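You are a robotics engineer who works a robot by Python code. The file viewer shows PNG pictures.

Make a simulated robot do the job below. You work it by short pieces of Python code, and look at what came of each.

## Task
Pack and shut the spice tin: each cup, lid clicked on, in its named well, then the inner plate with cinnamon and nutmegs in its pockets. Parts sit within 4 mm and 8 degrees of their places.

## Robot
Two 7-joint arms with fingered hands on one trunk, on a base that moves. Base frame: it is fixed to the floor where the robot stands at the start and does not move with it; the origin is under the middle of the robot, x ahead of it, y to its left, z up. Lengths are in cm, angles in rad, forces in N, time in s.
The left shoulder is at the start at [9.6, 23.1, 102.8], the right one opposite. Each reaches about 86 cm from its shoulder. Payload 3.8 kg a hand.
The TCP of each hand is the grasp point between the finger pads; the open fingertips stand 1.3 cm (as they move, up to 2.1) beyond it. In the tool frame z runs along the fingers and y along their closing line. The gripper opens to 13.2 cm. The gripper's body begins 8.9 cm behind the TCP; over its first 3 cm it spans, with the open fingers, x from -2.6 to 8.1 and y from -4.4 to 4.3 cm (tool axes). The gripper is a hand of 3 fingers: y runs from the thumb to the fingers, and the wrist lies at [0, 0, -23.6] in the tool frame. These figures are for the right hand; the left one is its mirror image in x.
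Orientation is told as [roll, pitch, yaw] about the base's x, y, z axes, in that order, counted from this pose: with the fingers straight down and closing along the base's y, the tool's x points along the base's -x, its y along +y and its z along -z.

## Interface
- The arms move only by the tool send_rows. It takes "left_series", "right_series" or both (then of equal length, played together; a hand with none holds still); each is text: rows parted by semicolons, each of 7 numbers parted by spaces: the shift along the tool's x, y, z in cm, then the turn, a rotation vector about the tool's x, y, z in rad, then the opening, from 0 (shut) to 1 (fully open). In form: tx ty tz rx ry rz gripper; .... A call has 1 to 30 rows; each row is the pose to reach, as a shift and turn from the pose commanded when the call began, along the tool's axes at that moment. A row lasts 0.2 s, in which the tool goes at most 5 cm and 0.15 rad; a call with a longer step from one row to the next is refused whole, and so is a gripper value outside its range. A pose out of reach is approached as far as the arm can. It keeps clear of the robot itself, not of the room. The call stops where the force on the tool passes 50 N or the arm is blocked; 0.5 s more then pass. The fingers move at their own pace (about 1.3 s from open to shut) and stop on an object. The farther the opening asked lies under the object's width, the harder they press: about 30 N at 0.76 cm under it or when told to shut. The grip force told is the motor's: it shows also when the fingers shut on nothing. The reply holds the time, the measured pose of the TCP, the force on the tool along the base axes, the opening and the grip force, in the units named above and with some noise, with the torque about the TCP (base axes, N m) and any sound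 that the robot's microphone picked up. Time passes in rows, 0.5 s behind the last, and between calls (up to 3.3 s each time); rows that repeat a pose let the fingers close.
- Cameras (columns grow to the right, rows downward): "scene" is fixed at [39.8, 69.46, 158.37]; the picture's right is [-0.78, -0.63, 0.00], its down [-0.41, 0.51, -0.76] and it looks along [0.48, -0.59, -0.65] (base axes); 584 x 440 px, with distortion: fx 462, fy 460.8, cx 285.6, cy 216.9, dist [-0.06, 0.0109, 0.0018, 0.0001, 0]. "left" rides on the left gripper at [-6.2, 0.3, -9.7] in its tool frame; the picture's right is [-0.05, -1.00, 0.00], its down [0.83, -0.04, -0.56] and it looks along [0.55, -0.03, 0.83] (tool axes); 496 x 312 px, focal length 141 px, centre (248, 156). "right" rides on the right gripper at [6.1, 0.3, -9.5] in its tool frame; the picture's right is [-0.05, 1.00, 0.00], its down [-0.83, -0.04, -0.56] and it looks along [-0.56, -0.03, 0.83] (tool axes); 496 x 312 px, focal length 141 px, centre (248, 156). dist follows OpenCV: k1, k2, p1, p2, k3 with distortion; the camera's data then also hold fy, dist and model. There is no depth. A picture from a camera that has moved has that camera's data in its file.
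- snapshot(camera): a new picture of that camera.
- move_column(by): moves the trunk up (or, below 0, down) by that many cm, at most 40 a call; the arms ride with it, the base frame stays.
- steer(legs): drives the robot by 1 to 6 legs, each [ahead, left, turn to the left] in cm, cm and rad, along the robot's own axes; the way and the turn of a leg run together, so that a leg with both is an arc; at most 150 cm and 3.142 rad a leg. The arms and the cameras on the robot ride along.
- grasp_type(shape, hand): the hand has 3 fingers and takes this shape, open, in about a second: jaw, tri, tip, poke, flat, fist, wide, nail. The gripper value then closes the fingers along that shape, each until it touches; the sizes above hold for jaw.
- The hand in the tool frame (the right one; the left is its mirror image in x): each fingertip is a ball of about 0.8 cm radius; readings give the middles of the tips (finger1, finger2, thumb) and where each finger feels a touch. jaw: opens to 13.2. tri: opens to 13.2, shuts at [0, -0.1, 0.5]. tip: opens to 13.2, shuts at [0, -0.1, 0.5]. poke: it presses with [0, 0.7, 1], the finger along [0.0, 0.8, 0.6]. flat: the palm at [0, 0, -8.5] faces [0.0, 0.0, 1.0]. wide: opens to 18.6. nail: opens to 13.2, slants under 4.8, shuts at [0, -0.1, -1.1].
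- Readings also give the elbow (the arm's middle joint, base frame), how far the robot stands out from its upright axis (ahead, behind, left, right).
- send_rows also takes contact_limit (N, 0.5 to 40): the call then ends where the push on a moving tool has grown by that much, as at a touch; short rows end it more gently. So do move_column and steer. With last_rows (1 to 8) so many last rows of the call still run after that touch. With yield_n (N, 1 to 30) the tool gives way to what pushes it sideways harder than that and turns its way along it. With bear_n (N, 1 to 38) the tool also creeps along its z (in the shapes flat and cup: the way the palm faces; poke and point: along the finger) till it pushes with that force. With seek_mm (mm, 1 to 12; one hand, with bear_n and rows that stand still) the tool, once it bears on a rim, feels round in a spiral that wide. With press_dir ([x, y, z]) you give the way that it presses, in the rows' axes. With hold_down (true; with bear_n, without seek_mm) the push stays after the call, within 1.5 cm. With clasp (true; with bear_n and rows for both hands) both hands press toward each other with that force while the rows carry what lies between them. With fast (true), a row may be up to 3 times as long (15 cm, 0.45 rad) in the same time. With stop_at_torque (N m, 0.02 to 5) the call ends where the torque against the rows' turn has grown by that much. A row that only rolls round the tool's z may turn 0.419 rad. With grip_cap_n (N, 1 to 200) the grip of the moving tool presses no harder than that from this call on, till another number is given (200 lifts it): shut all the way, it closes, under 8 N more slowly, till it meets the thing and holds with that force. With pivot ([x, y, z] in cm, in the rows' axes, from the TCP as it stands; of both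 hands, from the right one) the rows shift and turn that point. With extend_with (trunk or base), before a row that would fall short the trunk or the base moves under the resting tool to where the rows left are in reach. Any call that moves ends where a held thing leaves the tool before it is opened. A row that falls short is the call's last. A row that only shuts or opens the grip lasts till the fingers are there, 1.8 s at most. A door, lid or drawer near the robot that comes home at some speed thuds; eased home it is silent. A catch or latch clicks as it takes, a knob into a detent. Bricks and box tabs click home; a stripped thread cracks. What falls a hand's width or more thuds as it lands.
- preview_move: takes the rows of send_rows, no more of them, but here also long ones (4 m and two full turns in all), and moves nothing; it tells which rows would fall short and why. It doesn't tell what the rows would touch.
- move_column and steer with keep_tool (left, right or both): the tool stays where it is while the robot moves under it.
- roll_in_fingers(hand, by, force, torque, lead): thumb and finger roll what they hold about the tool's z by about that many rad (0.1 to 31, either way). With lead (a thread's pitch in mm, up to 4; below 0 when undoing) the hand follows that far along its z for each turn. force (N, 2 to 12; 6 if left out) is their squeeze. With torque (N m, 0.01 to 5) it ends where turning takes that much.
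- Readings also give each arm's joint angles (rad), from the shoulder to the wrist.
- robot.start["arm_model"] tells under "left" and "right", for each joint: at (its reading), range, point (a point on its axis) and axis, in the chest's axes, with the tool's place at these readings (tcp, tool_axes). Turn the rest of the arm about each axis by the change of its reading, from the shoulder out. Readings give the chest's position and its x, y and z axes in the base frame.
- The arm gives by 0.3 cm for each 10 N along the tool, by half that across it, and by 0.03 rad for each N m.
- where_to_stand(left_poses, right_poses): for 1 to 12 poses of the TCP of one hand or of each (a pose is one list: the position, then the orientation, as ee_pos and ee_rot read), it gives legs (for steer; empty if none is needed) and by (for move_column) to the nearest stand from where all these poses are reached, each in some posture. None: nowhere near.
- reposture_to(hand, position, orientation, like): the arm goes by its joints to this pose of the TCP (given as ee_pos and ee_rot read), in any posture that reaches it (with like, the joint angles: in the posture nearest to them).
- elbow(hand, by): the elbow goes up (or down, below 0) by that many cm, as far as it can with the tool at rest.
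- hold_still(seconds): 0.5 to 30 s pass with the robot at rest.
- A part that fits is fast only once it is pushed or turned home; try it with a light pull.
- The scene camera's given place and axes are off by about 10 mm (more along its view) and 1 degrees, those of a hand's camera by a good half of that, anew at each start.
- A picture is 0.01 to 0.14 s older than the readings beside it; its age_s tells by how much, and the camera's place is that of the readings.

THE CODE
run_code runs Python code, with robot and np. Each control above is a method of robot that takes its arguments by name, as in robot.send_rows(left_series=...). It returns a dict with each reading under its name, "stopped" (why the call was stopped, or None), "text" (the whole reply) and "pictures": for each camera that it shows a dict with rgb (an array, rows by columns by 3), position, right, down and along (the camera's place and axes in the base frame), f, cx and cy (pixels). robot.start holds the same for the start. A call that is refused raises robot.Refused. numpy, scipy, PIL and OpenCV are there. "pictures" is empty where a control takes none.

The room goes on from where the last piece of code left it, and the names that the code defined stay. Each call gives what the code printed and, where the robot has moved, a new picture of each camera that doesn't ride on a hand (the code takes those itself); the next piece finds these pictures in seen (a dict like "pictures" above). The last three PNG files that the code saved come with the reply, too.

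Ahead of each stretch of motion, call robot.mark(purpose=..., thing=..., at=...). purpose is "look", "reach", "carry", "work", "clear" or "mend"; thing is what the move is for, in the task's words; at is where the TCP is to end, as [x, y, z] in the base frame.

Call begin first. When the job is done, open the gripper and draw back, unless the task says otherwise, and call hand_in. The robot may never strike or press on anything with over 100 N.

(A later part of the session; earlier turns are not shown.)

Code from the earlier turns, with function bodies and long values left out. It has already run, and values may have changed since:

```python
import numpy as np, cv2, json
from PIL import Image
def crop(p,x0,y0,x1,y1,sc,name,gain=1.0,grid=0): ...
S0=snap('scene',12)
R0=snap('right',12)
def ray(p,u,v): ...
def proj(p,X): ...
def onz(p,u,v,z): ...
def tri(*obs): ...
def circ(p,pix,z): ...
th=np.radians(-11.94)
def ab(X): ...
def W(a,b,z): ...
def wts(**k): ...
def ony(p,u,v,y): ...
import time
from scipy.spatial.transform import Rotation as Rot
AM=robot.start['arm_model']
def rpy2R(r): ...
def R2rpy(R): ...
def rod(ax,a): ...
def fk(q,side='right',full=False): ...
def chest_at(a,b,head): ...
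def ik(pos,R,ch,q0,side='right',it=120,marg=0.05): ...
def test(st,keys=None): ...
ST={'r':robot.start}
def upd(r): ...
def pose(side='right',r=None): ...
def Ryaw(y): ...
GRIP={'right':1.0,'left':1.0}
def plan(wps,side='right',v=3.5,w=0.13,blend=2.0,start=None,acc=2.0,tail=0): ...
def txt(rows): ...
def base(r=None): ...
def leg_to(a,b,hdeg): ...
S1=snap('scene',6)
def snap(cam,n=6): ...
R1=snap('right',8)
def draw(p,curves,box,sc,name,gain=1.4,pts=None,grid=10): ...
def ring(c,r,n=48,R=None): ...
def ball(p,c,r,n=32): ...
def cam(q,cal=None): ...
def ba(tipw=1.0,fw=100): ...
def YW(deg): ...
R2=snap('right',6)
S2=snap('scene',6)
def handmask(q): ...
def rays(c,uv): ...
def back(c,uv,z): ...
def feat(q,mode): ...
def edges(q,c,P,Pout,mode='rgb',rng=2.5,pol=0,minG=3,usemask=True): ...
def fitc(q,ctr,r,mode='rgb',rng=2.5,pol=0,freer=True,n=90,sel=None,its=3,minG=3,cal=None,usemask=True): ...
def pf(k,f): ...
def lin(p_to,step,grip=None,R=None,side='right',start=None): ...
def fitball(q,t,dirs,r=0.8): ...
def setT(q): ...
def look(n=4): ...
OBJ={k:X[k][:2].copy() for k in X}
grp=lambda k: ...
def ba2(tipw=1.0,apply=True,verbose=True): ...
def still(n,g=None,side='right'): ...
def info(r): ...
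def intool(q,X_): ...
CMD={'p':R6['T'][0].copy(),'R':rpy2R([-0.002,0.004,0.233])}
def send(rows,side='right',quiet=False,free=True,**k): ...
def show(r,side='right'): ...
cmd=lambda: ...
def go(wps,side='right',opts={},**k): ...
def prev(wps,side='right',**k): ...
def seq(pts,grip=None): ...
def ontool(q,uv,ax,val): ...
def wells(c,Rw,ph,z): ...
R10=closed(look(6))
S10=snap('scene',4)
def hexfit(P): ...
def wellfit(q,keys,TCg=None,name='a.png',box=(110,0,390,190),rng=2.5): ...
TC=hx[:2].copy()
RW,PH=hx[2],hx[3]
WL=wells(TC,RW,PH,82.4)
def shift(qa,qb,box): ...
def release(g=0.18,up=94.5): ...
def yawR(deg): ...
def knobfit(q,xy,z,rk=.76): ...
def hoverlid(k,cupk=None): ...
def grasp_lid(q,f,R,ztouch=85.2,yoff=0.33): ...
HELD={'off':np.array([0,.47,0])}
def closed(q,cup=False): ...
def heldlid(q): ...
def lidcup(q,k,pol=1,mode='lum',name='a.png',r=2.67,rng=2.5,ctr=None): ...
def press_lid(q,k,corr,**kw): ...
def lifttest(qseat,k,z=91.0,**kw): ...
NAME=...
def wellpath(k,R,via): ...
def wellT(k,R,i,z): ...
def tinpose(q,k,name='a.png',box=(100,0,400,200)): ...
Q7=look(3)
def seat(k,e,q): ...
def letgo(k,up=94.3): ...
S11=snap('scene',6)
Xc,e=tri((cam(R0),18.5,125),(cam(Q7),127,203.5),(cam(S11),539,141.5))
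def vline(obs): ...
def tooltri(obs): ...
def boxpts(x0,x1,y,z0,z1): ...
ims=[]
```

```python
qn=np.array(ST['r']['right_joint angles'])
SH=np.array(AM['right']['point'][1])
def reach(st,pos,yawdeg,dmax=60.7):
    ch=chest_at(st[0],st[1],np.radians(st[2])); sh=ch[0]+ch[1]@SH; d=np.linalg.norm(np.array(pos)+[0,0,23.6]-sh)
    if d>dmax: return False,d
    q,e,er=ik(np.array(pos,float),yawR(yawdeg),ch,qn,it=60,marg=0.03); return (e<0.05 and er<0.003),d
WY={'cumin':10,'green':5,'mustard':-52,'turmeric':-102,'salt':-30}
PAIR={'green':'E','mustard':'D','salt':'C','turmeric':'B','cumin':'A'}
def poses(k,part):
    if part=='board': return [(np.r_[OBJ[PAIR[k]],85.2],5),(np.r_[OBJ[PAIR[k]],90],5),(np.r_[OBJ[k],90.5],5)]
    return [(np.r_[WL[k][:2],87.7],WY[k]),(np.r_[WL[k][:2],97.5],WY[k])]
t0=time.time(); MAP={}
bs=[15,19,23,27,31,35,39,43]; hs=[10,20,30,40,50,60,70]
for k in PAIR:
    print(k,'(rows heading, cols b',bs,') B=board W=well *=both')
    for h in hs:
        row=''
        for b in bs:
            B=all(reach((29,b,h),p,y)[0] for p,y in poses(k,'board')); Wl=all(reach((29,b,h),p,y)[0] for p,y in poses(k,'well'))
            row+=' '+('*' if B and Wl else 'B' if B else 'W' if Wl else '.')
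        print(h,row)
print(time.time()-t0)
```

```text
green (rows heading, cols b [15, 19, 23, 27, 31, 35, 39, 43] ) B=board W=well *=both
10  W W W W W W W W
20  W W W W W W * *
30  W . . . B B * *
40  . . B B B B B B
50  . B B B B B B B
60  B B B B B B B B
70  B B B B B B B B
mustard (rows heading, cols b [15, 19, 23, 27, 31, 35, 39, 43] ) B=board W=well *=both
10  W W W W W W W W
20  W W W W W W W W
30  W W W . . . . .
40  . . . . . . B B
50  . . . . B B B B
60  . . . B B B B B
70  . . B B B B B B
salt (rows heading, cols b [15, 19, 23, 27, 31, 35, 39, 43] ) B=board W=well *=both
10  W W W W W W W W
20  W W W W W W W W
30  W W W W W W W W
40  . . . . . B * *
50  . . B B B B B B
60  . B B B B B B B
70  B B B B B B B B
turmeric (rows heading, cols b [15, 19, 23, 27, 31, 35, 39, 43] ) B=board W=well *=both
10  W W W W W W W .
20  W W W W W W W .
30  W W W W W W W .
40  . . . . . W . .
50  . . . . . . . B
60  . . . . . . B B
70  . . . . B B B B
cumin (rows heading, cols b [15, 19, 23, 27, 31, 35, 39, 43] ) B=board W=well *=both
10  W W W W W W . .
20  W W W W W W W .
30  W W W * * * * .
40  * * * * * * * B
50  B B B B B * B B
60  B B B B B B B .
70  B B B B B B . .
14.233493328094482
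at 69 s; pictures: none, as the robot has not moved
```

```python
bs=[36,37,38,39,40,41,42]; 
for h in [30,32,34,36,38,40,42]:
    row=''
    for b in bs:
        s_=''
        for k in ['green','cumin','salt','mustard']:
            B=all(reach((29.3,b,h),p,y,61.0)[0] for p,y in poses(k,'board')); Wl=all(reach((29.3,b,h),p,y,61.0)[0] for p,y in poses(k,'well'))
            s_+=('*' if B and Wl else 'B' if B else 'W' if Wl else '.')
        row+=' '+s_
    print(h,row)
ch=chest_at(29.3,39,np.radians(36))
for k in ['green','cumin','salt']:
    for part in('board','well'):
        for p,y in poses(k,part):
            q,e,er=ik(p,yawR(y),ch,qn,marg=0.03); print(k,part,round(reach((29.3,39,36),p,y,70)[1],1),q,round(e,2))
```

```text
30  B*W. B*W. B*W. **W. **W. **W. ***.
32  B*W. B*W. B*W. ***. ***. ***. ***B
34  B**. B**. B**. B**. B**B B**B ***B
36  B**. B**. B**. B**B B**B B**B B**B
38  B**. B**B B**B B**B B**B B**B BB*B
40  B*BB B*BB B**B B**B B**B B**B BB*B
42  B*BB B*BB B*BB B*BB B**B BB*B BB*B
green board 45.0 [ 2.36  1.17 -1.65  1.74  1.88 -1.44 -0.21] 0.01
green board 45.8 [ 2.41  1.17 -1.58  1.69  1.93 -1.54 -0.23] 0.0
green board 51.8 [ 2.37  1.21 -1.61  1.39  1.9  -1.6  -0.58] 0.0
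green well 52.5 [ 1.06  2.54 -1.87  1.32  2.83 -1.14 -2.63] 0.35
green well 54.9 [ 2.06  2.54 -1.37  1.01  1.65 -1.98 -2.27] 1.46
cumin board 58.5 [ 2.18  1.8  -1.84  0.92  1.92 -1.53 -1.69] 0.0
cumin board 59.2 [ 2.25  1.79 -1.74  0.85  1.83 -1.68 -1.71] 0.0
cumin board 58.1 [ 2.28  1.68 -1.72  0.96  1.83 -1.67 -1.49] 0.0
cumin well 56.8 [ 2.33  2.35 -1.76  1.05  1.66 -1.72 -2.15] 0.01
cumin well 59.0 [ 2.21  2.23 -1.36  0.83  1.49 -1.98 -2.24] 0.0
salt board 59.0 [ 2.22  1.31 -1.76  0.89  1.93 -1.53 -1.22] 0.0
salt board 59.6 [ 2.28  1.29 -1.7   0.81  1.89 -1.65 -1.24] 0.0
salt board 57.6 [ 2.31  1.23 -1.65  1.    1.88 -1.64 -0.99] 0.01
salt well 54.2 [ 2.19  2.54 -1.7   1.22  1.71 -1.69 -1.48] 0.01
salt well 56.6 [ 2.15  2.44 -1.36  1.04  1.58 -1.98 -1.54] 0.01
at 69 s; pictures: none, as the robot has not moved
```

```python
def rel_after(st,pos,yawdeg):
    """where the hand must be now so that it is at pos/yaw after driving to stand st"""
    x,y,h=ST['r']['robot x, y, heading']; h1=np.radians(st[2])+th; b1=W(st[0],st[1],0)
    Rz=Rot.from_euler('z',h-h1).as_matrix(); return np.array([x,y,0])+Rz@(np.array(pos,float)-b1),yawdeg+np.degrees(h-h1)
def drive(st,**k):
    x0,y0,h0=ST['r']['robot x, y, heading']; leg=leg_to(*st); pm0,Rm0=pose()
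    r=upd(robot.steer(legs=[leg],**k)); x1,y1,h1=r['robot x, y, heading']; pm,Rm=pose()
    Rz=Rot.from_euler('z',h1-h0).as_matrix(); pe=np.array([x1,y1,0])+Rz@(CMD['p']-[x0,y0,0])
    CMD['p']=0.3*pe+0.7*pm; Re=Rz@CMD['R']; CMD['R']=Re@Rot.from_rotvec(0.5*Rot.from_matrix(Re.T@Rm).as_rotvec()).as_matrix()
    show(r); print('leg',np.round(leg,3).tolist(),'base',base(),'pred',pe,r['stands out']); return r
S2_=(29.2,40,31)
Re_=yawR(15); hv=np.r_[OBJ['E'],87.4]-Re_@[0,.25,0]
pp,yy=rel_after(S2_,hv+[0,0,7],15); print(pp,yy)
robot.mark(purpose='reach',thing='lid for the fennel cup',at=[hv[0],hv[1],85.2])
r=go([([84.5,-28,96],yawR(-37),0.22),(pp,yawR(yy),0.22)],v=4)
r=drive(S2_)
Q=look(3); crop(Q,0,0,496,312,3,'a.png',1.5,20);
```

```text
[87.89 20.27 94.4 ] 8.888846169956608
t=72.5 pos [88.02 20.45 94.59] cmd [87.97 20.38 94.51] rot [-0.002, 0.002, 0.151] F [0.4, -0.5, 0.3] gap 2.86 gf 0.1
t=76.3 pos [90.07 27.35 94.57] cmd [89.91 27.37 94.55] rot [0.002, -0.003, 0.189] F [0.4, 0.0, -0.2] gap 2.86 gf 0.1
   | stops so far: 1
   | stopped in leg 1: the robot was blocked (the scanner: something stands in the base's way); the commanded pose is now the measured one
leg [7.945, 10.704, 0.107] base [27.8  31.71 27.35] pred [89.53 27.43 94.51] [59.7, 28.8, 49.8, 43.6]
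at 76 s; pictures: scene, a.png
```

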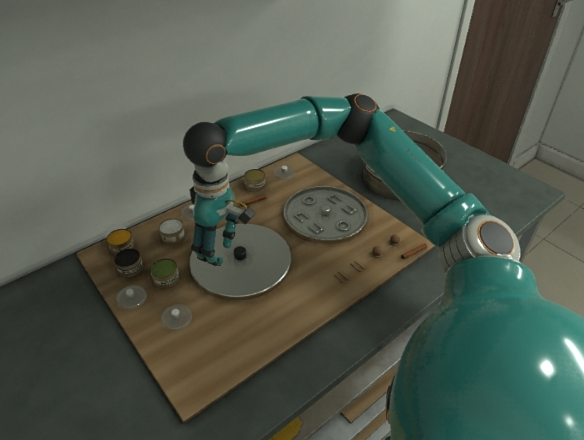

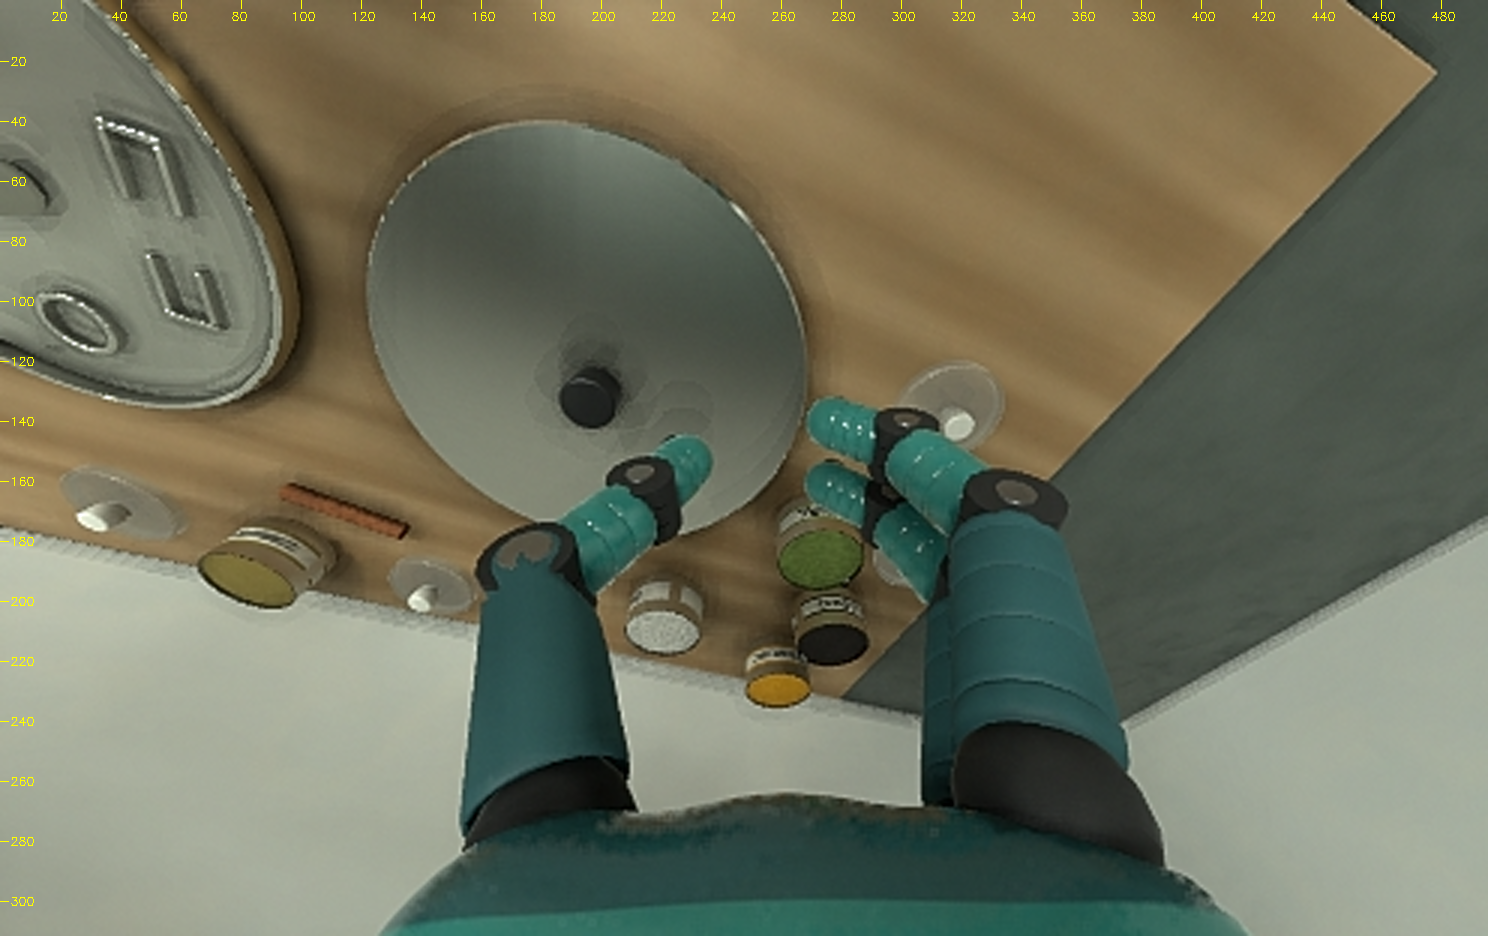

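```python
qn=np.array(ST['r']['right_joint angles'])
bs=[31,34,37,39,41,43,45]
print('green cumin salt mustard turmeric; cols',bs)
for h in [22,26,29,32,35,38,41,44,48,55,62,68]:
    row=''
    for b in bs:
        s_=''
        for k in ['green','cumin','salt','mustard','turmeric']:
            B=all(reach((27.3,b,h),p,y,61.3)[0] for p,y in poses(k,'board')); Wl=all(reach((27.3,b,h),p,y,61.3)[0] for p,y in poses(k,'well'))
            s_+=('*' if B and Wl else 'B' if B else 'W' if Wl else '.')
        row+=' '+s_
    print(h,row)
```

```text
green cumin salt mustard turmeric; cols [31, 34, 37, 39, 41, 43, 45]
22  WWWWW WWWWW *WWWW *WWWW *.WW. *.WW. *.WW.
26  WWWWW *WWWW *WWWW *WWWW *.WW. *.WW. *..W.
29  *WWWW *WWWW *WWWW *WWW. *.WW. *.WW. *..W.
32  B*W.W B*W.W **W.W *WW.. *.W.. *.WW. *..*.
35  B*W.W B*W.W B*W.W **W.. *.W.. *.**. *.B*.
38  B*..W B*W.W B*W.W B**.. B.*B. *.*B. *.BB.
41  B*..W B**.W B**.. B**B. BB*B. *.BB. B.BB.
44  B*B.. B*B.W B**B. BB*B. BB*B. *.BB. B.BB.
48  B*B.. B*BBW B*BB. BB*B. BBBB. B.BB. B.BB.
55  BBBB. B*BB. BBBB. BBBB. B.BBB B.BBB B.BBB
62  BBBB. BBBB. BBBBB B.BBB B.BBB B.BBB B.BBB
68  BBBB. *BBBB B.BBB B.BBB B.BBB B.BBB B.BBB
at 76 s; pictures: none, as the robot has not moved
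```

```python
def prevpts(pts):
    p0,R0_=cmd(); rows=[np.r_[R0_.T@(np.array(p)-p0),Rot.from_matrix(R0_.T@R).as_rotvec(),GRIP['right']] for p,R in pts]
    r=robot.preview_move(right_series=txt(rows)); print(r['text'].split('\n')[0][:600])
Rw_=yawR(3)
prevpts([(hv,Re_),(hv-[0,0,2.3],Re_),(np.r_[OBJ['green'],90.8],Re_),(np.r_[OBJ['green'],87.8],Re_),([92,20,95],yawR(10)),([82,-15,98.4],Rw_),(np.r_[WL['green'][:2],98.4],Rw_),(np.r_[WL['green'][:2],87.5],Rw_)])
r=go([(hv+[0,-1.5,2.5],Re_,0.22),(hv,Re_,0.22,1.5)],v=3,tail=1)
Q1,f,fc=hoverlid('E','green')
```

```text
every row is in reach
t=78.2 pos [92.49 38.72 87.31] cmd [92.41 38.7  87.35] rot [-0.001, 0.002, 0.259] F [-0.1, 0.6, 0.0] gap 2.86 gf 0.1
   | stops so far: 1
knob      c=[92.24 38.87 84.97] r=0.760 rms=0.20 n=88
disc      c=[92.18 38.85 83.40] r=3.060 rms=0.58 n=50
model [92.23 38.92] in tool [0.18 0.17 2.35] T [92.47 38.76 87.32]
green     c=[101.77 33.11 86.55] r=2.909 rms=0.43 n=25
model [101.78  33.39]
at 78 s; pictures: scene, a.png
```

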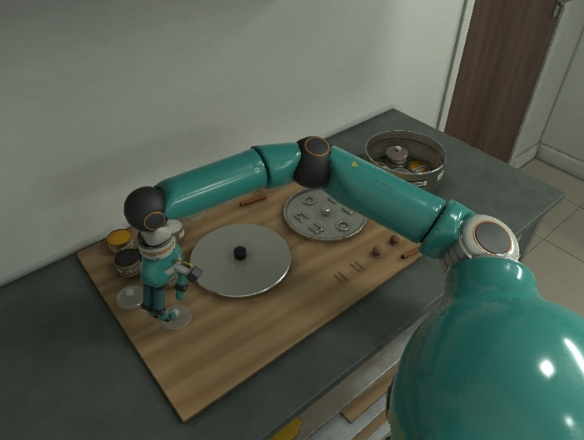

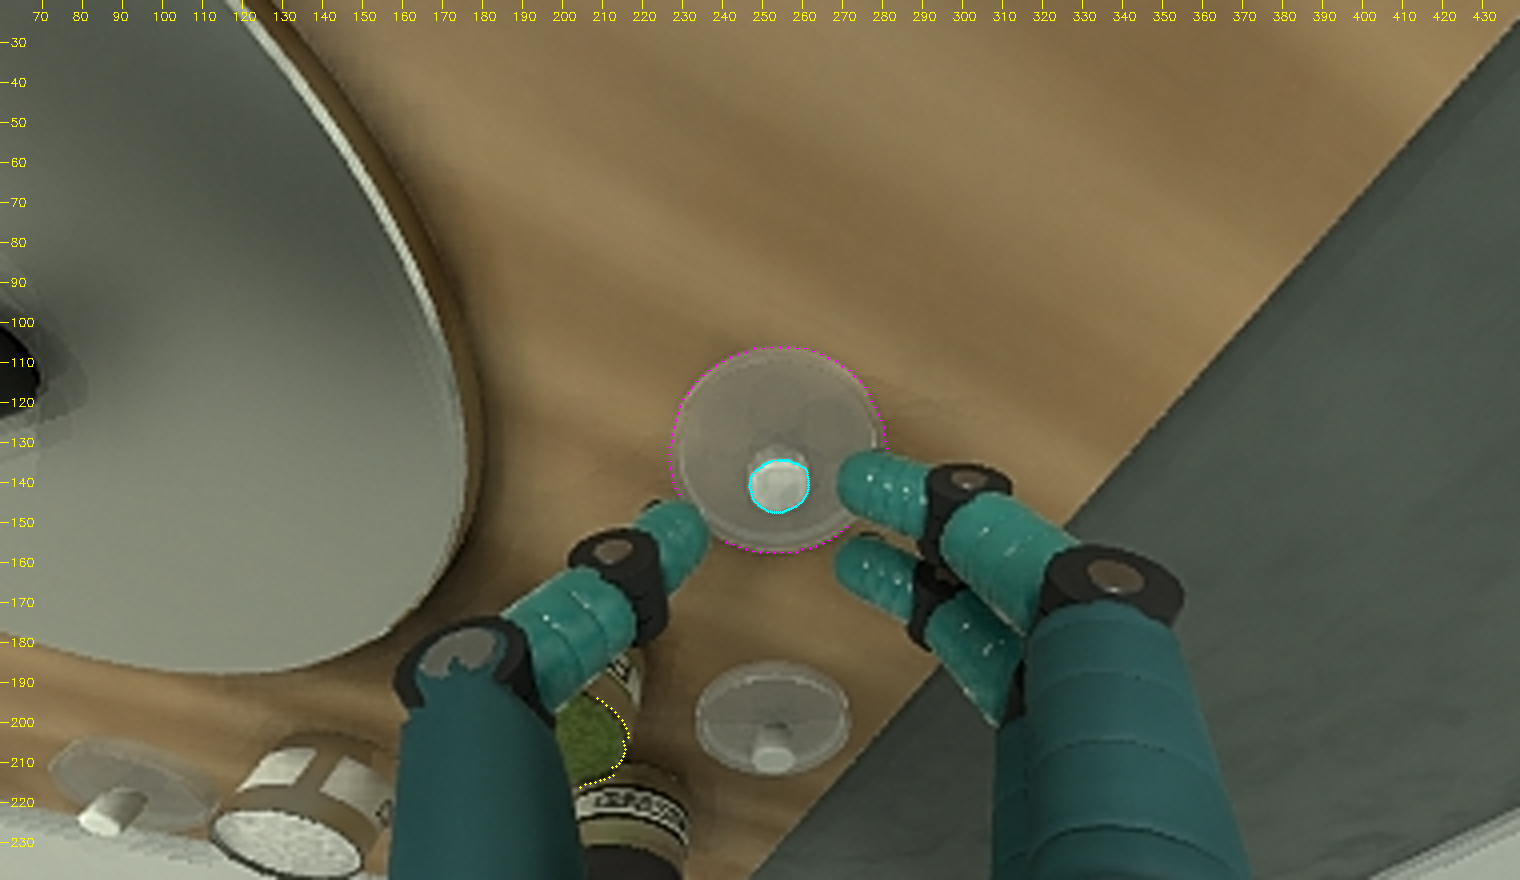

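```python
def grasp_lid(q,f,R,ztouch=85.2,yoff=0.2):
    p,Rt=q['T']; d=f['c'][:2]-(p+Rt@[0,yoff,2.0])[:2]
    t=np.r_[CMD['p'][:2]+d,CMD['p'][2]+(ztouch+0.2-p[2])]
    go([(t,R,None)],v=0.9,acc=1.5)
    r=send(np.vstack([still(2),still(5,0.0)]),bear_n=2.5,grip_cap_n=18); info(r)
    if r['right_grip_force']<12: r=send(still(1,0.0)); info(r)
    q2=look(3); heldlid(q2); tc=r.get('right_touch')
    return q2,(tc is not None and all(t is not None for t in tc) and r['right_grip_force']>12 and r['right_finger_gap']>0.35)
def over_cup(k,R,zc=89.7,**kw):
    tg=np.r_[OBJ[k],89.15]-R@HELD['off']; p=CMD['p']
    robot.mark(purpose='carry',thing='lid onto the %s cup'%NAME[k],at=[tg[0],tg[1],88.2])
    r=go([([p[0],p[1],zc],R,0),(tg+[0,0,1.0],R,0),(tg,R,0,0.8)],v=2.0,tail=1)
    q=closed(look(4)); fc=lidcup(q,k,**kw); return q,fc
Q2,ok=grasp_lid(Q1,f,Re_); print(ok)
if ok: Q3,fc=over_cup('green',Re_,mode='rgb',pol=0)
```

```text
t=79.3 pos [92.3  38.6  85.38] cmd [92.26 38.62 85.41] rot [-0.001, 0.001, 0.259] F [-0.2, 0.2, 0.6] gap 2.86 gf 0.1
   | stops so far: 1
t=81.7 pos [92.19 38.64 85.27] cmd [92.26 38.62 85.23] rot [-0.002, 0.003, 0.257] F [-0.14, 0.37, 1.46] gap 0.6 gf 18.6
   | stops so far: 1
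{'mean force': [-0.14, 0.37, 1.46], 'wrist_torque': [0.03, 0.01, -0.01], 'fingertips': [[1.2, 0.61, 0.38], [-1.24, 0.89, 0.46], [0.06, -1.13, 0.34]], 'touch': [[0.64, 0.41, 0.43], [-0.68, 0.73, 0.66], [-0.03, -0.52, 0.35]]}
held: touch y 0.19 knob [-0.18  0.09  0.24] n 65 disc [0.08 0.09 1.75] 2.98 79
off [-0.09  0.11  0.  ]
True
t=84.2 pos [101.66  33.1   89.  ] cmd [101.68  33.16  89.06] rot [-0.001, 0.002, 0.258] F [-0.6, 0.1, 0.7] gap 0.58 gf 17.5
   | stops so far: 1
cup       c=[101.80 33.47 86.50] r=2.670 rms=0.63 n=44
cup free r c=[101.91 33.52 86.50] r=2.748 rms=0.55 n=49
in tool: cup [-0.23  0.26  2.53] model cup [-0.18  0.19  2.53] held [-0.09  0.11  0.  ] knob now [-0.15  0.15  0.24]
at 84 s; pictures: scene, a.png
```

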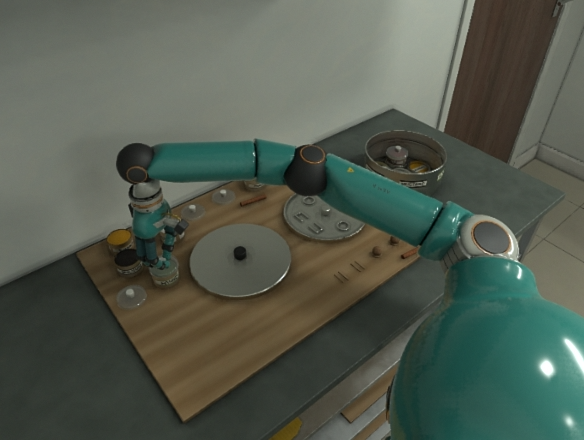

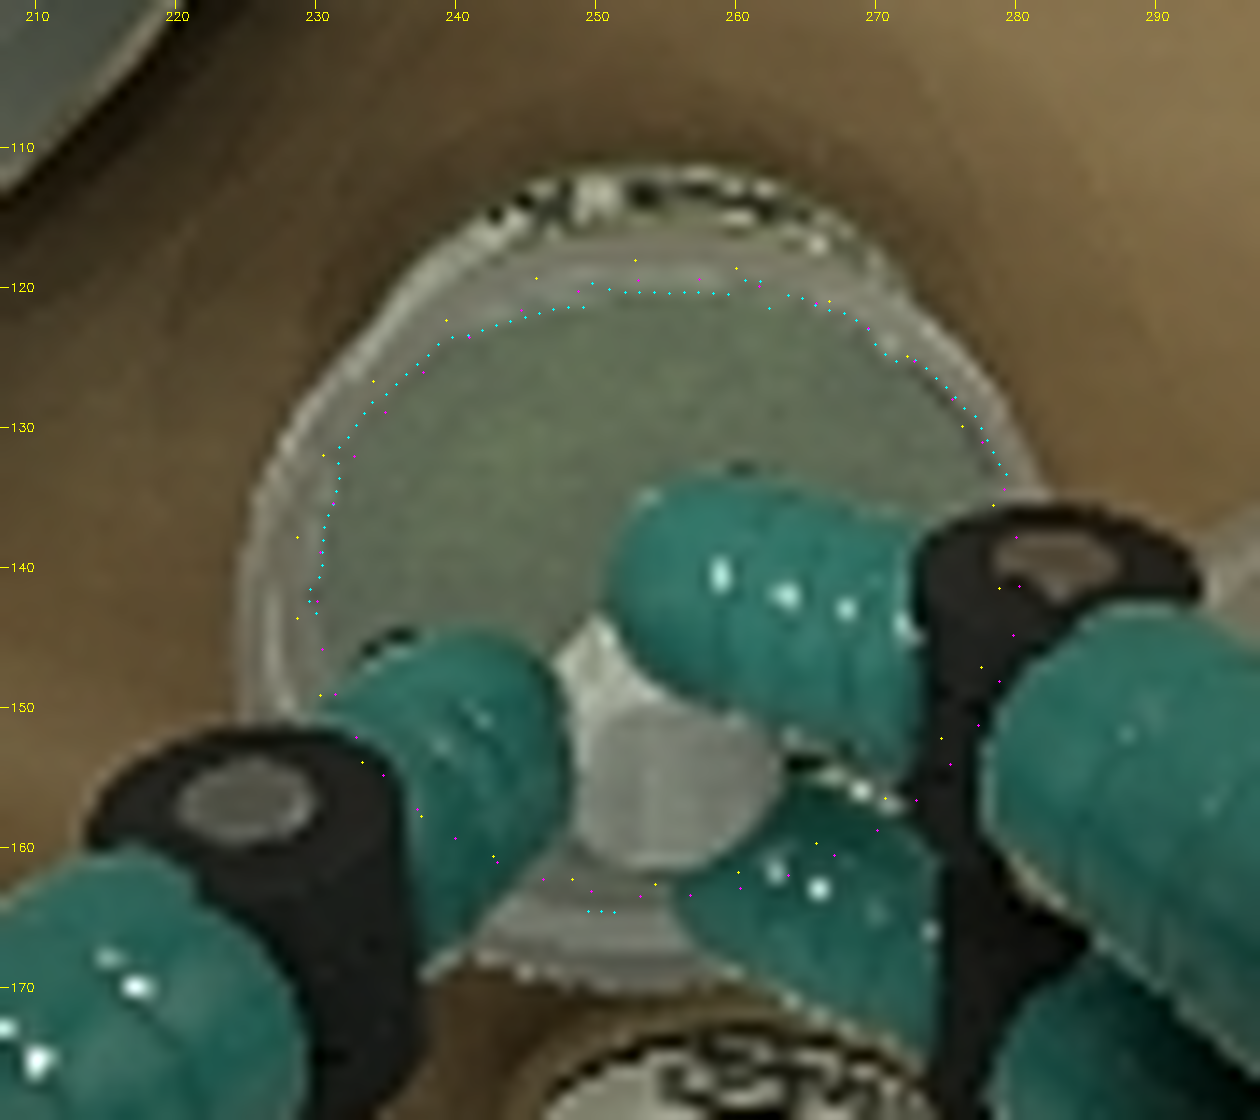

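```python
_show2=show
def show(r,side='right'):
    p=np.array(r[side+'_ee_pos']); rot=np.array(r[side+'_ee_rot'])
    print('t=%.1f pos'%(r['time']),p,'cmd',CMD['p'],'rot',np.round(rot,3).tolist(),'F',r.get(side+'_mean force',r[side+'_ft_force']),'gap',r[side+'_finger_gap'],'gf',r[side+'_grip_force'])
    known=('time','left','right_','right joints','trunk travel','robot x','stands out','chest ','stops so far: 1')
    for l in r['text'].split('\n'):
        if not l.startswith(known) and l.strip(): print('   |',l[:260])
def click(q,k,corr,**kw):
    robot.mark(purpose='work',thing='press the lid onto the %s cup'%NAME[k],at=[CMD['p'][0],CMD['p'][1],88.2])
    q2,e=press_lid(q,k,corr,**kw)
    if np.linalg.norm(e)>0.14: print('NOT CENTRED'); return q2,False
    r=send(still(7),bear_n=14); info(r); q3=closed(look(3)); fc=lidcup(q3,k,**kw)
    if 'snap' not in r['text']: print('NO SNAP'); return q3,False
    t=intool(q3,fc['c']); HELD['off'][:2]=0.5*HELD['off'][:2]+0.5*t[:2]
    return lifttest(q3,k)
HELD['off']=np.array([-0.08,0.14,0])
Q6,ok=click(Q3,'green',(-0.15,0.11),mode='rgb',pol=0); print(ok)
```

```text
t=84.8 pos [101.79  33.37  88.98] cmd [101.8   33.31  88.93] rot [-0.001, 0.004, 0.256] F [0.5, 0.1, 0.4] gap 0.58 gf 17.5
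cup       c=[101.49 33.22 86.50] r=2.670 rms=0.62 n=43
cup free r c=[101.63 33.27 86.50] r=2.795 rms=0.61 n=49
in tool: cup [ 0.25 -0.07  2.46] model cup [-0.07  0.01  2.46] held [-0.08  0.14  0.  ] knob now [-0.16  0.15  0.24]
left [ 0.33 -0.21]
NOT CENTRED
False
at 85 s; pictures: scene, a.png
```

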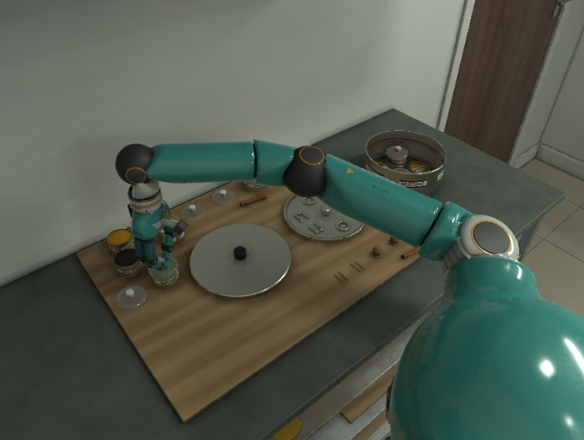

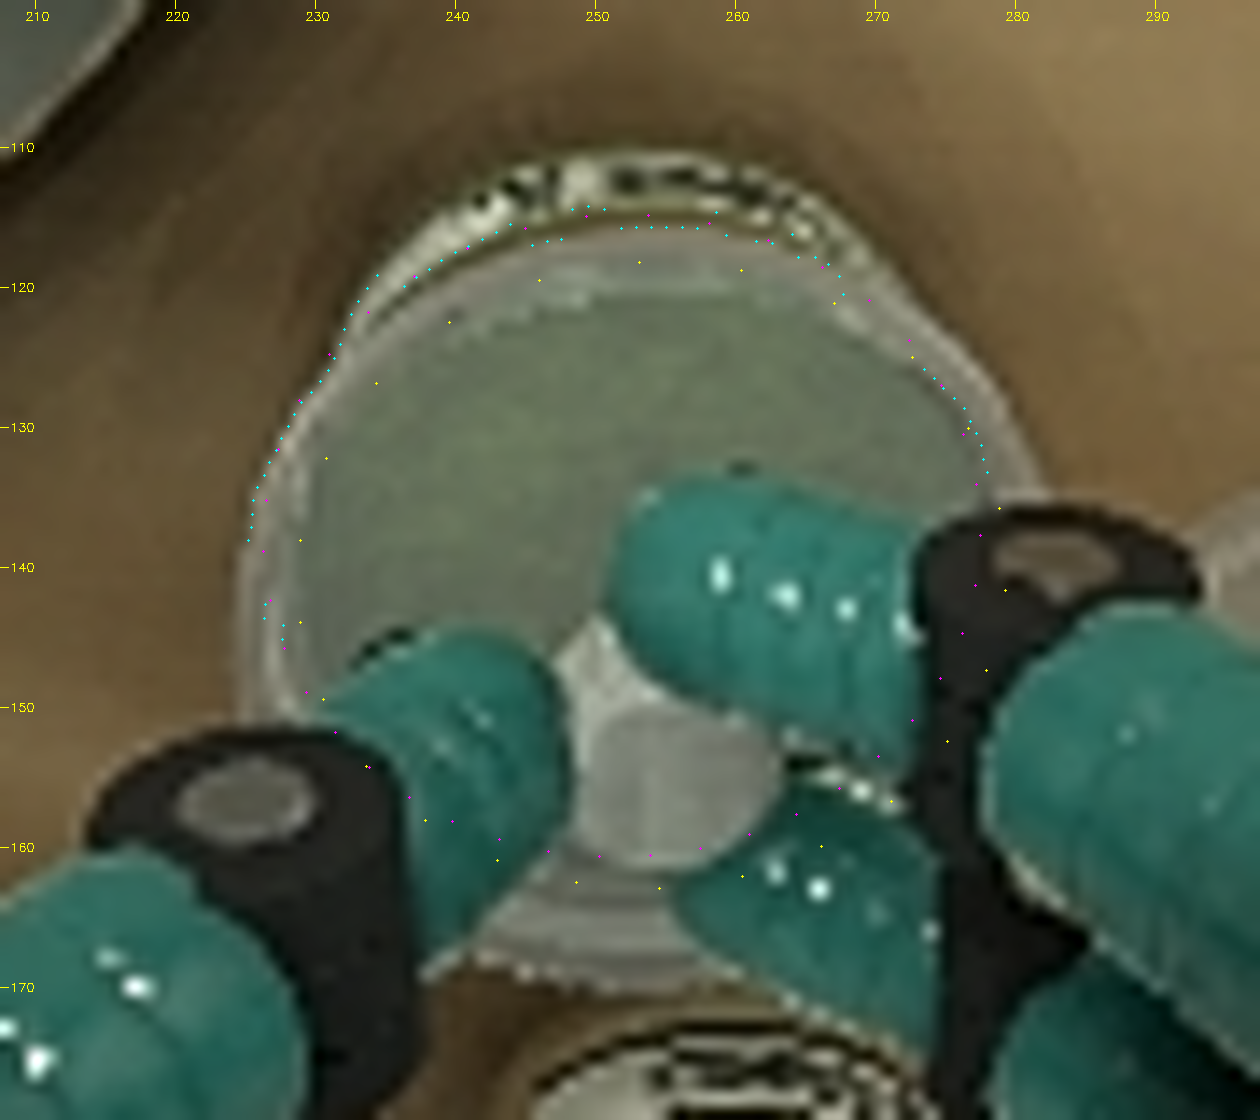

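```python
_feat=feat
DIRV={'v':np.array([0,1,0.])}
def feat(q,mode):
    if mode=='dir': return (q['rgb']@DIRV['v'])[...,None]
    return _feat(q,mode)
DIRV['v']=np.array([-1.,2,-1])*1.5
fc=lidcup(Q3,'green',mode='dir',pol=-1,name='b.png',rng=2.0)
fc=lidcup(Q6,'green',mode='dir',pol=-1,rng=2.0)
print(shift(Q3,Q6,(244,108,268,114)))
```

```text
cup       c=[101.84 33.42 86.50] r=2.670 rms=0.37 n=62
cup free r c=[101.75 33.39 86.50] r=2.593 rms=0.30 n=67
in tool: cup [-0.26  0.2   2.53] model cup [-0.18  0.19  2.53] held [-0.08  0.14  0.  ] knob now [-0.15  0.15  0.24]
cup       c=[101.82 33.46 86.50] r=2.670 rms=0.29 n=71
cup free r c=[101.85 33.47 86.50] r=2.697 rms=0.28 n=70
in tool: cup [-0.13  0.07  2.46] model cup [-0.07  0.01  2.46] held [-0.08  0.14  0.  ] knob now [-0.16  0.15  0.24]
(array([-1.1 , -0.97]), 0.32)
at 85 s; pictures: b.png, a.png
```

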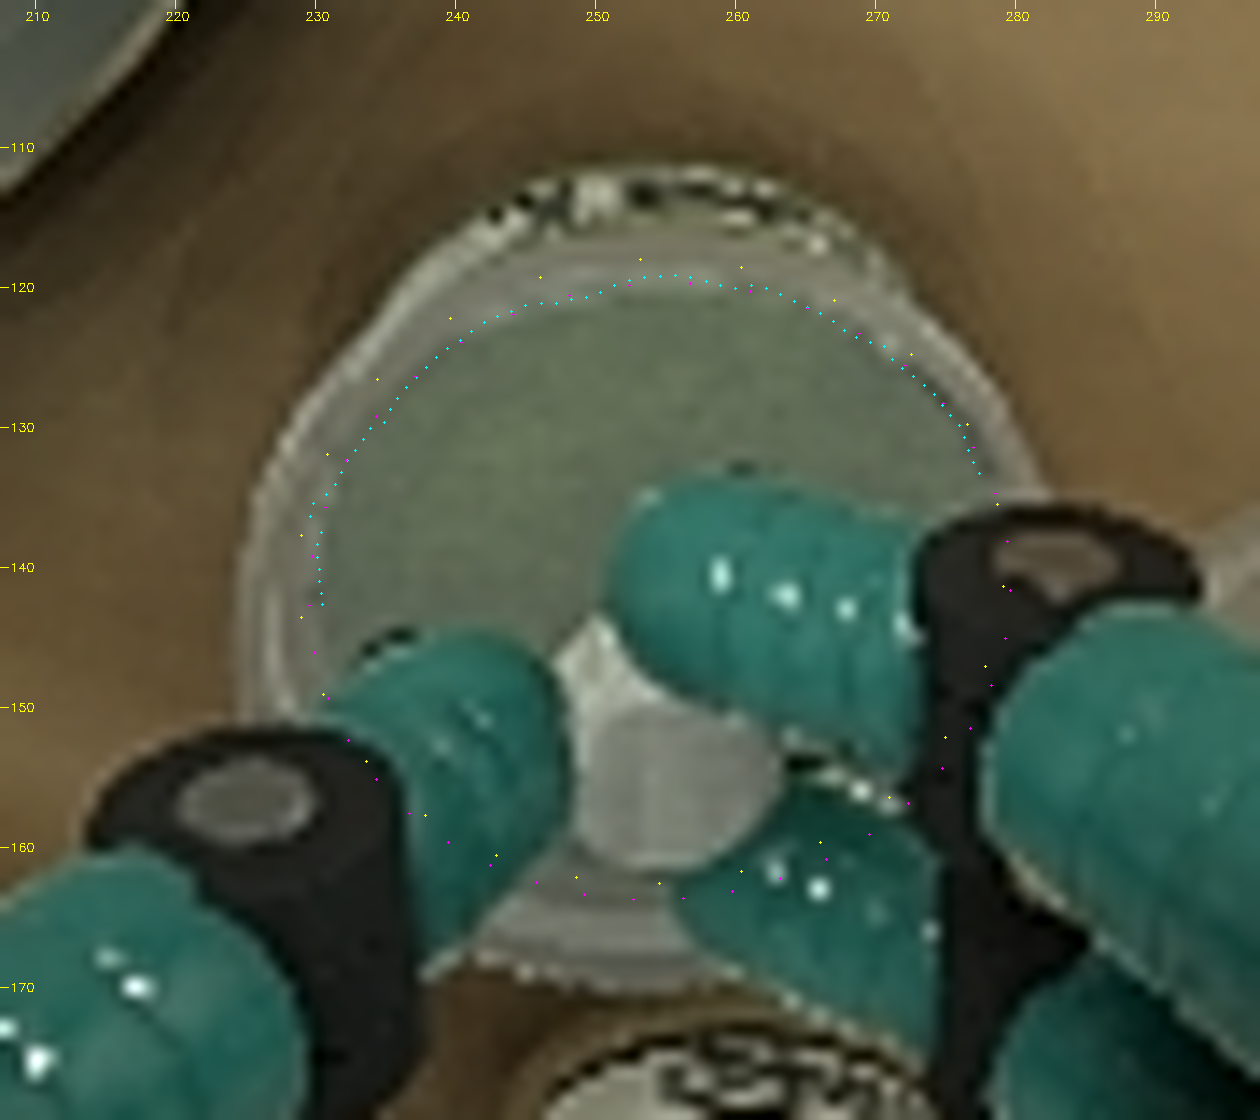

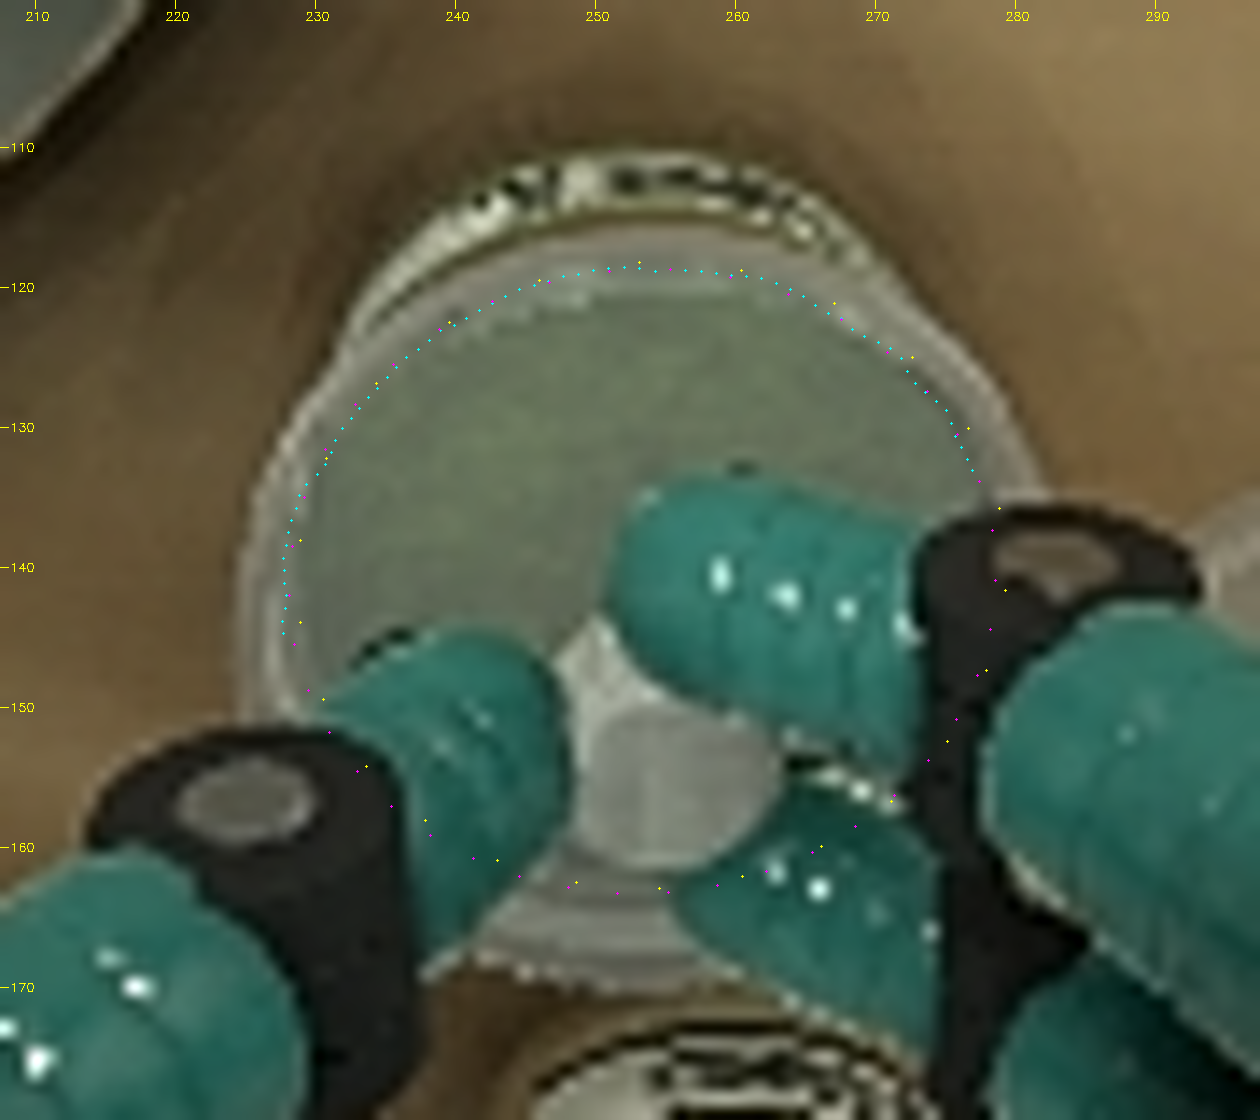

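```python
def press(k,corr=(0,0),**kw):
    rows=still(7); rows[:,0]=corr[0]; rows[:,1]=corr[1]
    r=send(rows,bear_n=14); info(r); q3=closed(look(3)); fc=lidcup(q3,k,**kw)
    if 'snap' not in r['text']: print('NO SNAP'); return q3,False
    t=intool(q3,fc['c']); 
    if np.linalg.norm(t[:2]-HELD['off'][:2])<0.2: HELD['off'][:2]=0.5*HELD['off'][:2]+0.5*t[:2]
    return lifttest(q3,k)
Q6,ok=press('green',(-0.03,-0.04),mode='dir',pol=-1,rng=2.0); print(ok,HELD)
```

```text
t=86.4 pos [101.91  33.22  88.19] cmd [101.84  33.28  87.85] rot [0.003, -0.004, 0.257] F [-0.71, -1.82, 11.3] gap 0.64 gf 17.7
   | heard: snap
{'mean force': [-0.71, -1.82, 11.3], 'wrist_torque': [-0.03, -0.04, -0.02], 'fingertips': [[1.2, 0.61, 0.38], [-1.24, 0.89, 0.46], [0.06, -1.13, 0.34]], 'touch': [[0.58, 0.46, 0.35], [-0.8, 0.78, 0.74], [-0.01, -0.78, 0.6]]}
cup       c=[101.91 33.49 86.50] r=2.670 rms=0.45 n=63
cup free r c=[101.93 33.51 86.50] r=2.692 rms=0.49 n=60
in tool: cup [-0.16  0.13  1.79] model cup [-0.01  0.06  1.79] held [-0.08  0.14  0.  ] knob now [-0.16  0.15  0.24]
t=87.6 pos [101.92  33.24  90.67] cmd [101.87  33.27  90.88] rot [-0.002, 0.0, 0.258] F [0.1, 0.1, -0.9] gap 0.62 gf 18.0
cup disc shift (array([-0.14, -0.29]), 0.5) label (array([-0.3 , -0.12]), 0.7) touch [[0.61, 0.39, 0.37], [-0.67, 0.71, 0.49], [-0.03, -0.6, 0.32]]
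True {'off': array([-0.12,  0.13,  0.  ])}
at 88 s; pictures: scene, a.png, b.png
```

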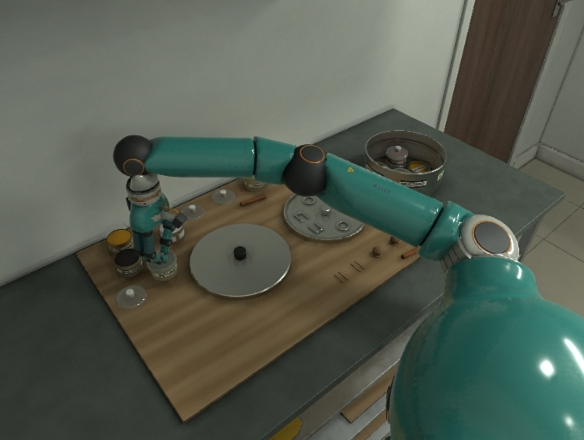

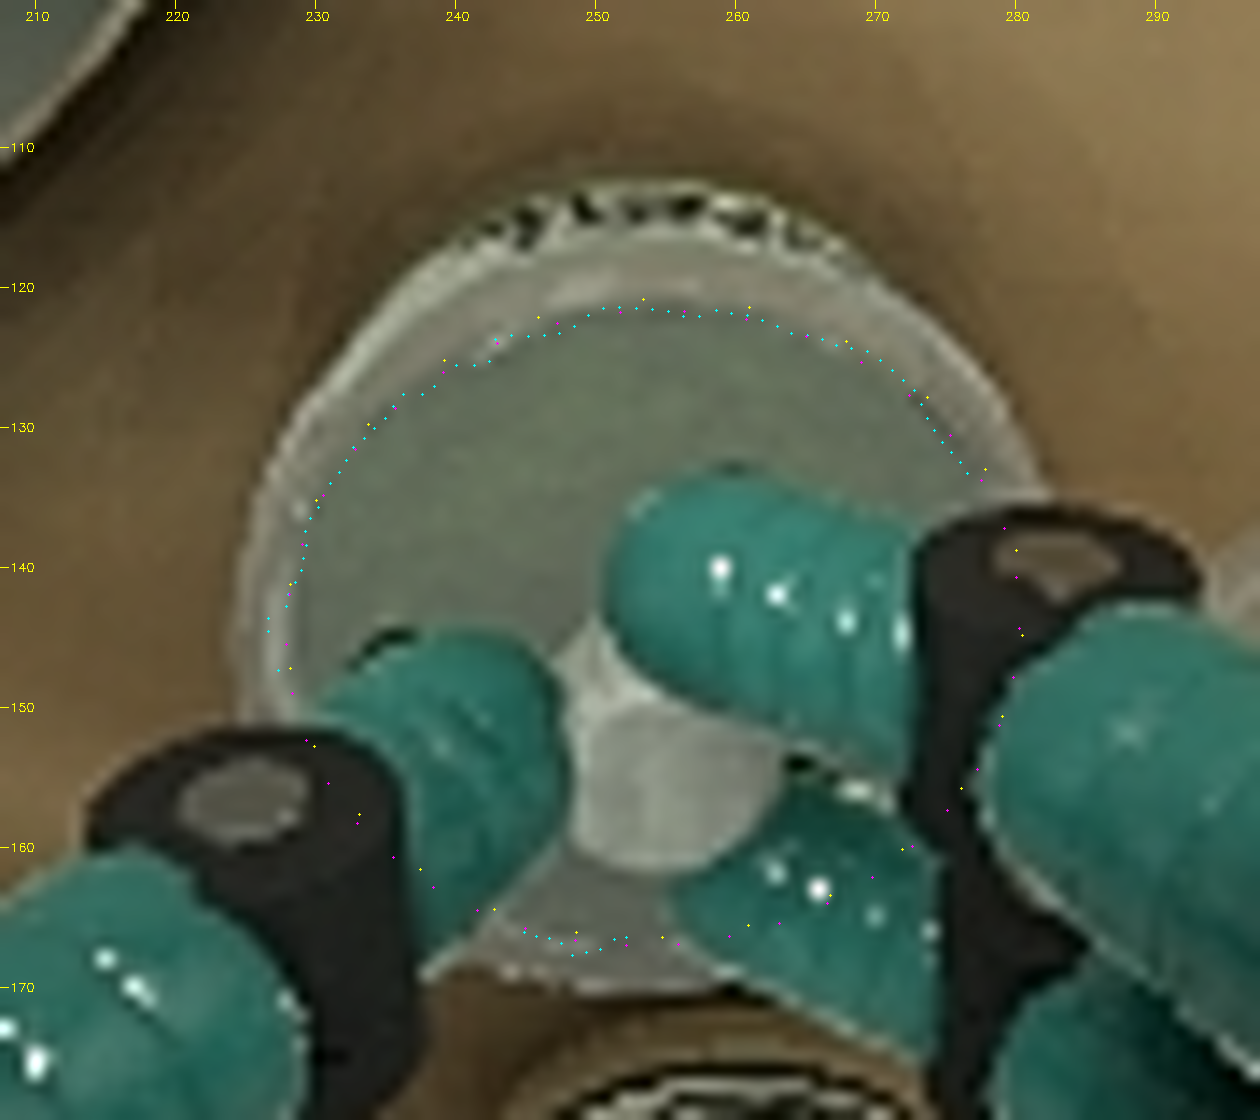

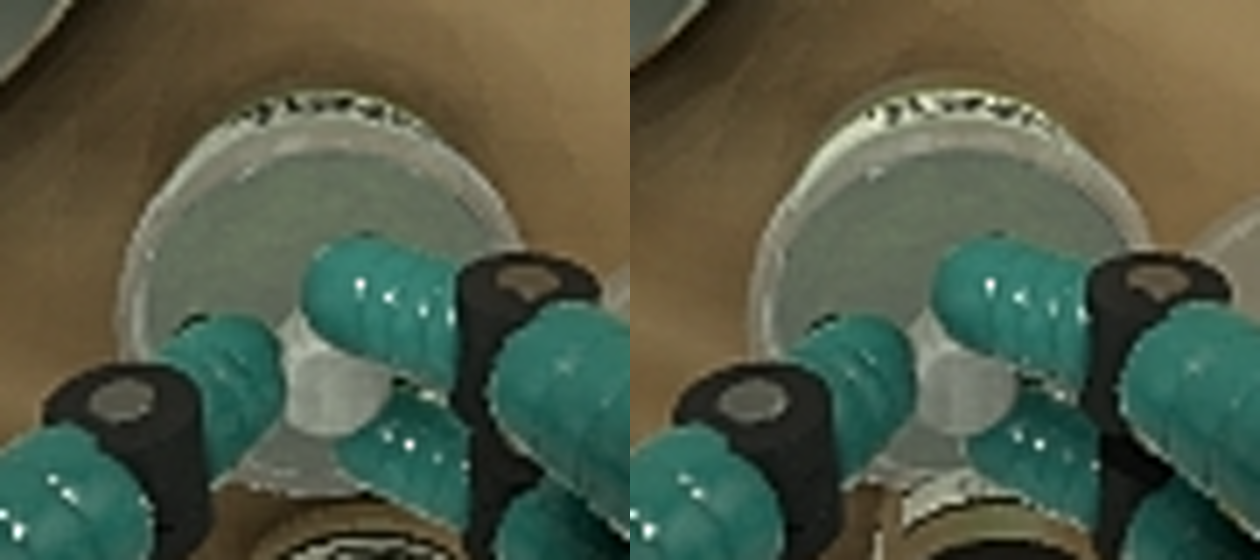

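```python
def to_well(k,R,via):
    robot.mark(purpose='carry',thing='%s cup to its well'%NAME[k],at=[*map(float,wellT(k,R,0,87.7))])
    wp=via+[(wellT(k,R,1.0,98.3),R,0,3),(wellT(k,R,0.6,97.3),R,0,1.0)]
    rr=prev(wp,v=3.0)
    if 'every row is in reach' not in rr['text']: return None,None
    r=go(wp,v=3.0); print(r['right_joint angles'],r.get('right_touch'))
    q=look(3); e,d=tinpose(q,k,'b.png',(60,0,440,260))
    if r['stopped'] is None and np.linalg.norm(e)<1.1 and r['right_grip_force']>10:
        inw=np.zeros(2) if k=='salt' else (TC-WL[k][:2])/RW
        r=go([(np.r_[CMD['p'][:2]+e+0.1*inw,91.1+(0.9 if k=='salt' else 0)],R,0)],v=1.6); q=look(3); e,d=tinpose(q,k,'a.png',(60,0,440,260)); return q,e
    return q,None
Q8,e=to_well('green',Rw_,[([98,27.5,94],yawR(14),0),([80,-13,98.6],yawR(6),0,3.8)])
```

```text
24 rows: every row is in reach
t=92.7 pos [ 74.59 -33.38  96.86] cmd [ 74.69 -33.35  97.04] rot [-0.001, 0.0, 0.049] F [-0.5, 0.5, -1.3] gap 0.51 gf 18.2
[1.991, 2.45, -1.311, 1.473, 1.854, -1.857, -1.808] [[0.62, 0.42, 0.49], [-0.72, 0.67, 0.47], [0.02, -0.57, 0.35]]
  wells [(('mustard', 48), [-0.12, -0.13]), (('turmeric', 53), [-0.06, -0.09])] rim [ 0.05 -0.11] 159
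  tin shift [-0.06 -0.11] to go [-0.4  -0.18] T [ 74.58 -33.34  96.89]
t=94.2 pos [ 74.39 -33.41  91.13] cmd [ 74.39 -33.48  91.11] rot [-0.001, 0.0, 0.049] F [0.0, -0.3, -0.3] gap 0.5 gf 17.4
  wells [(('cumin', 85), [0.02, -0.02]), (('turmeric', 48), [0.07, -0.08])] rim [-0.06  0.15] 68
  tin shift [ 0.02 -0.02] to go [-0.09 -0.02] T [ 74.35 -33.41  91.14]
at 94 s; pictures: scene, b.png, a.png
```

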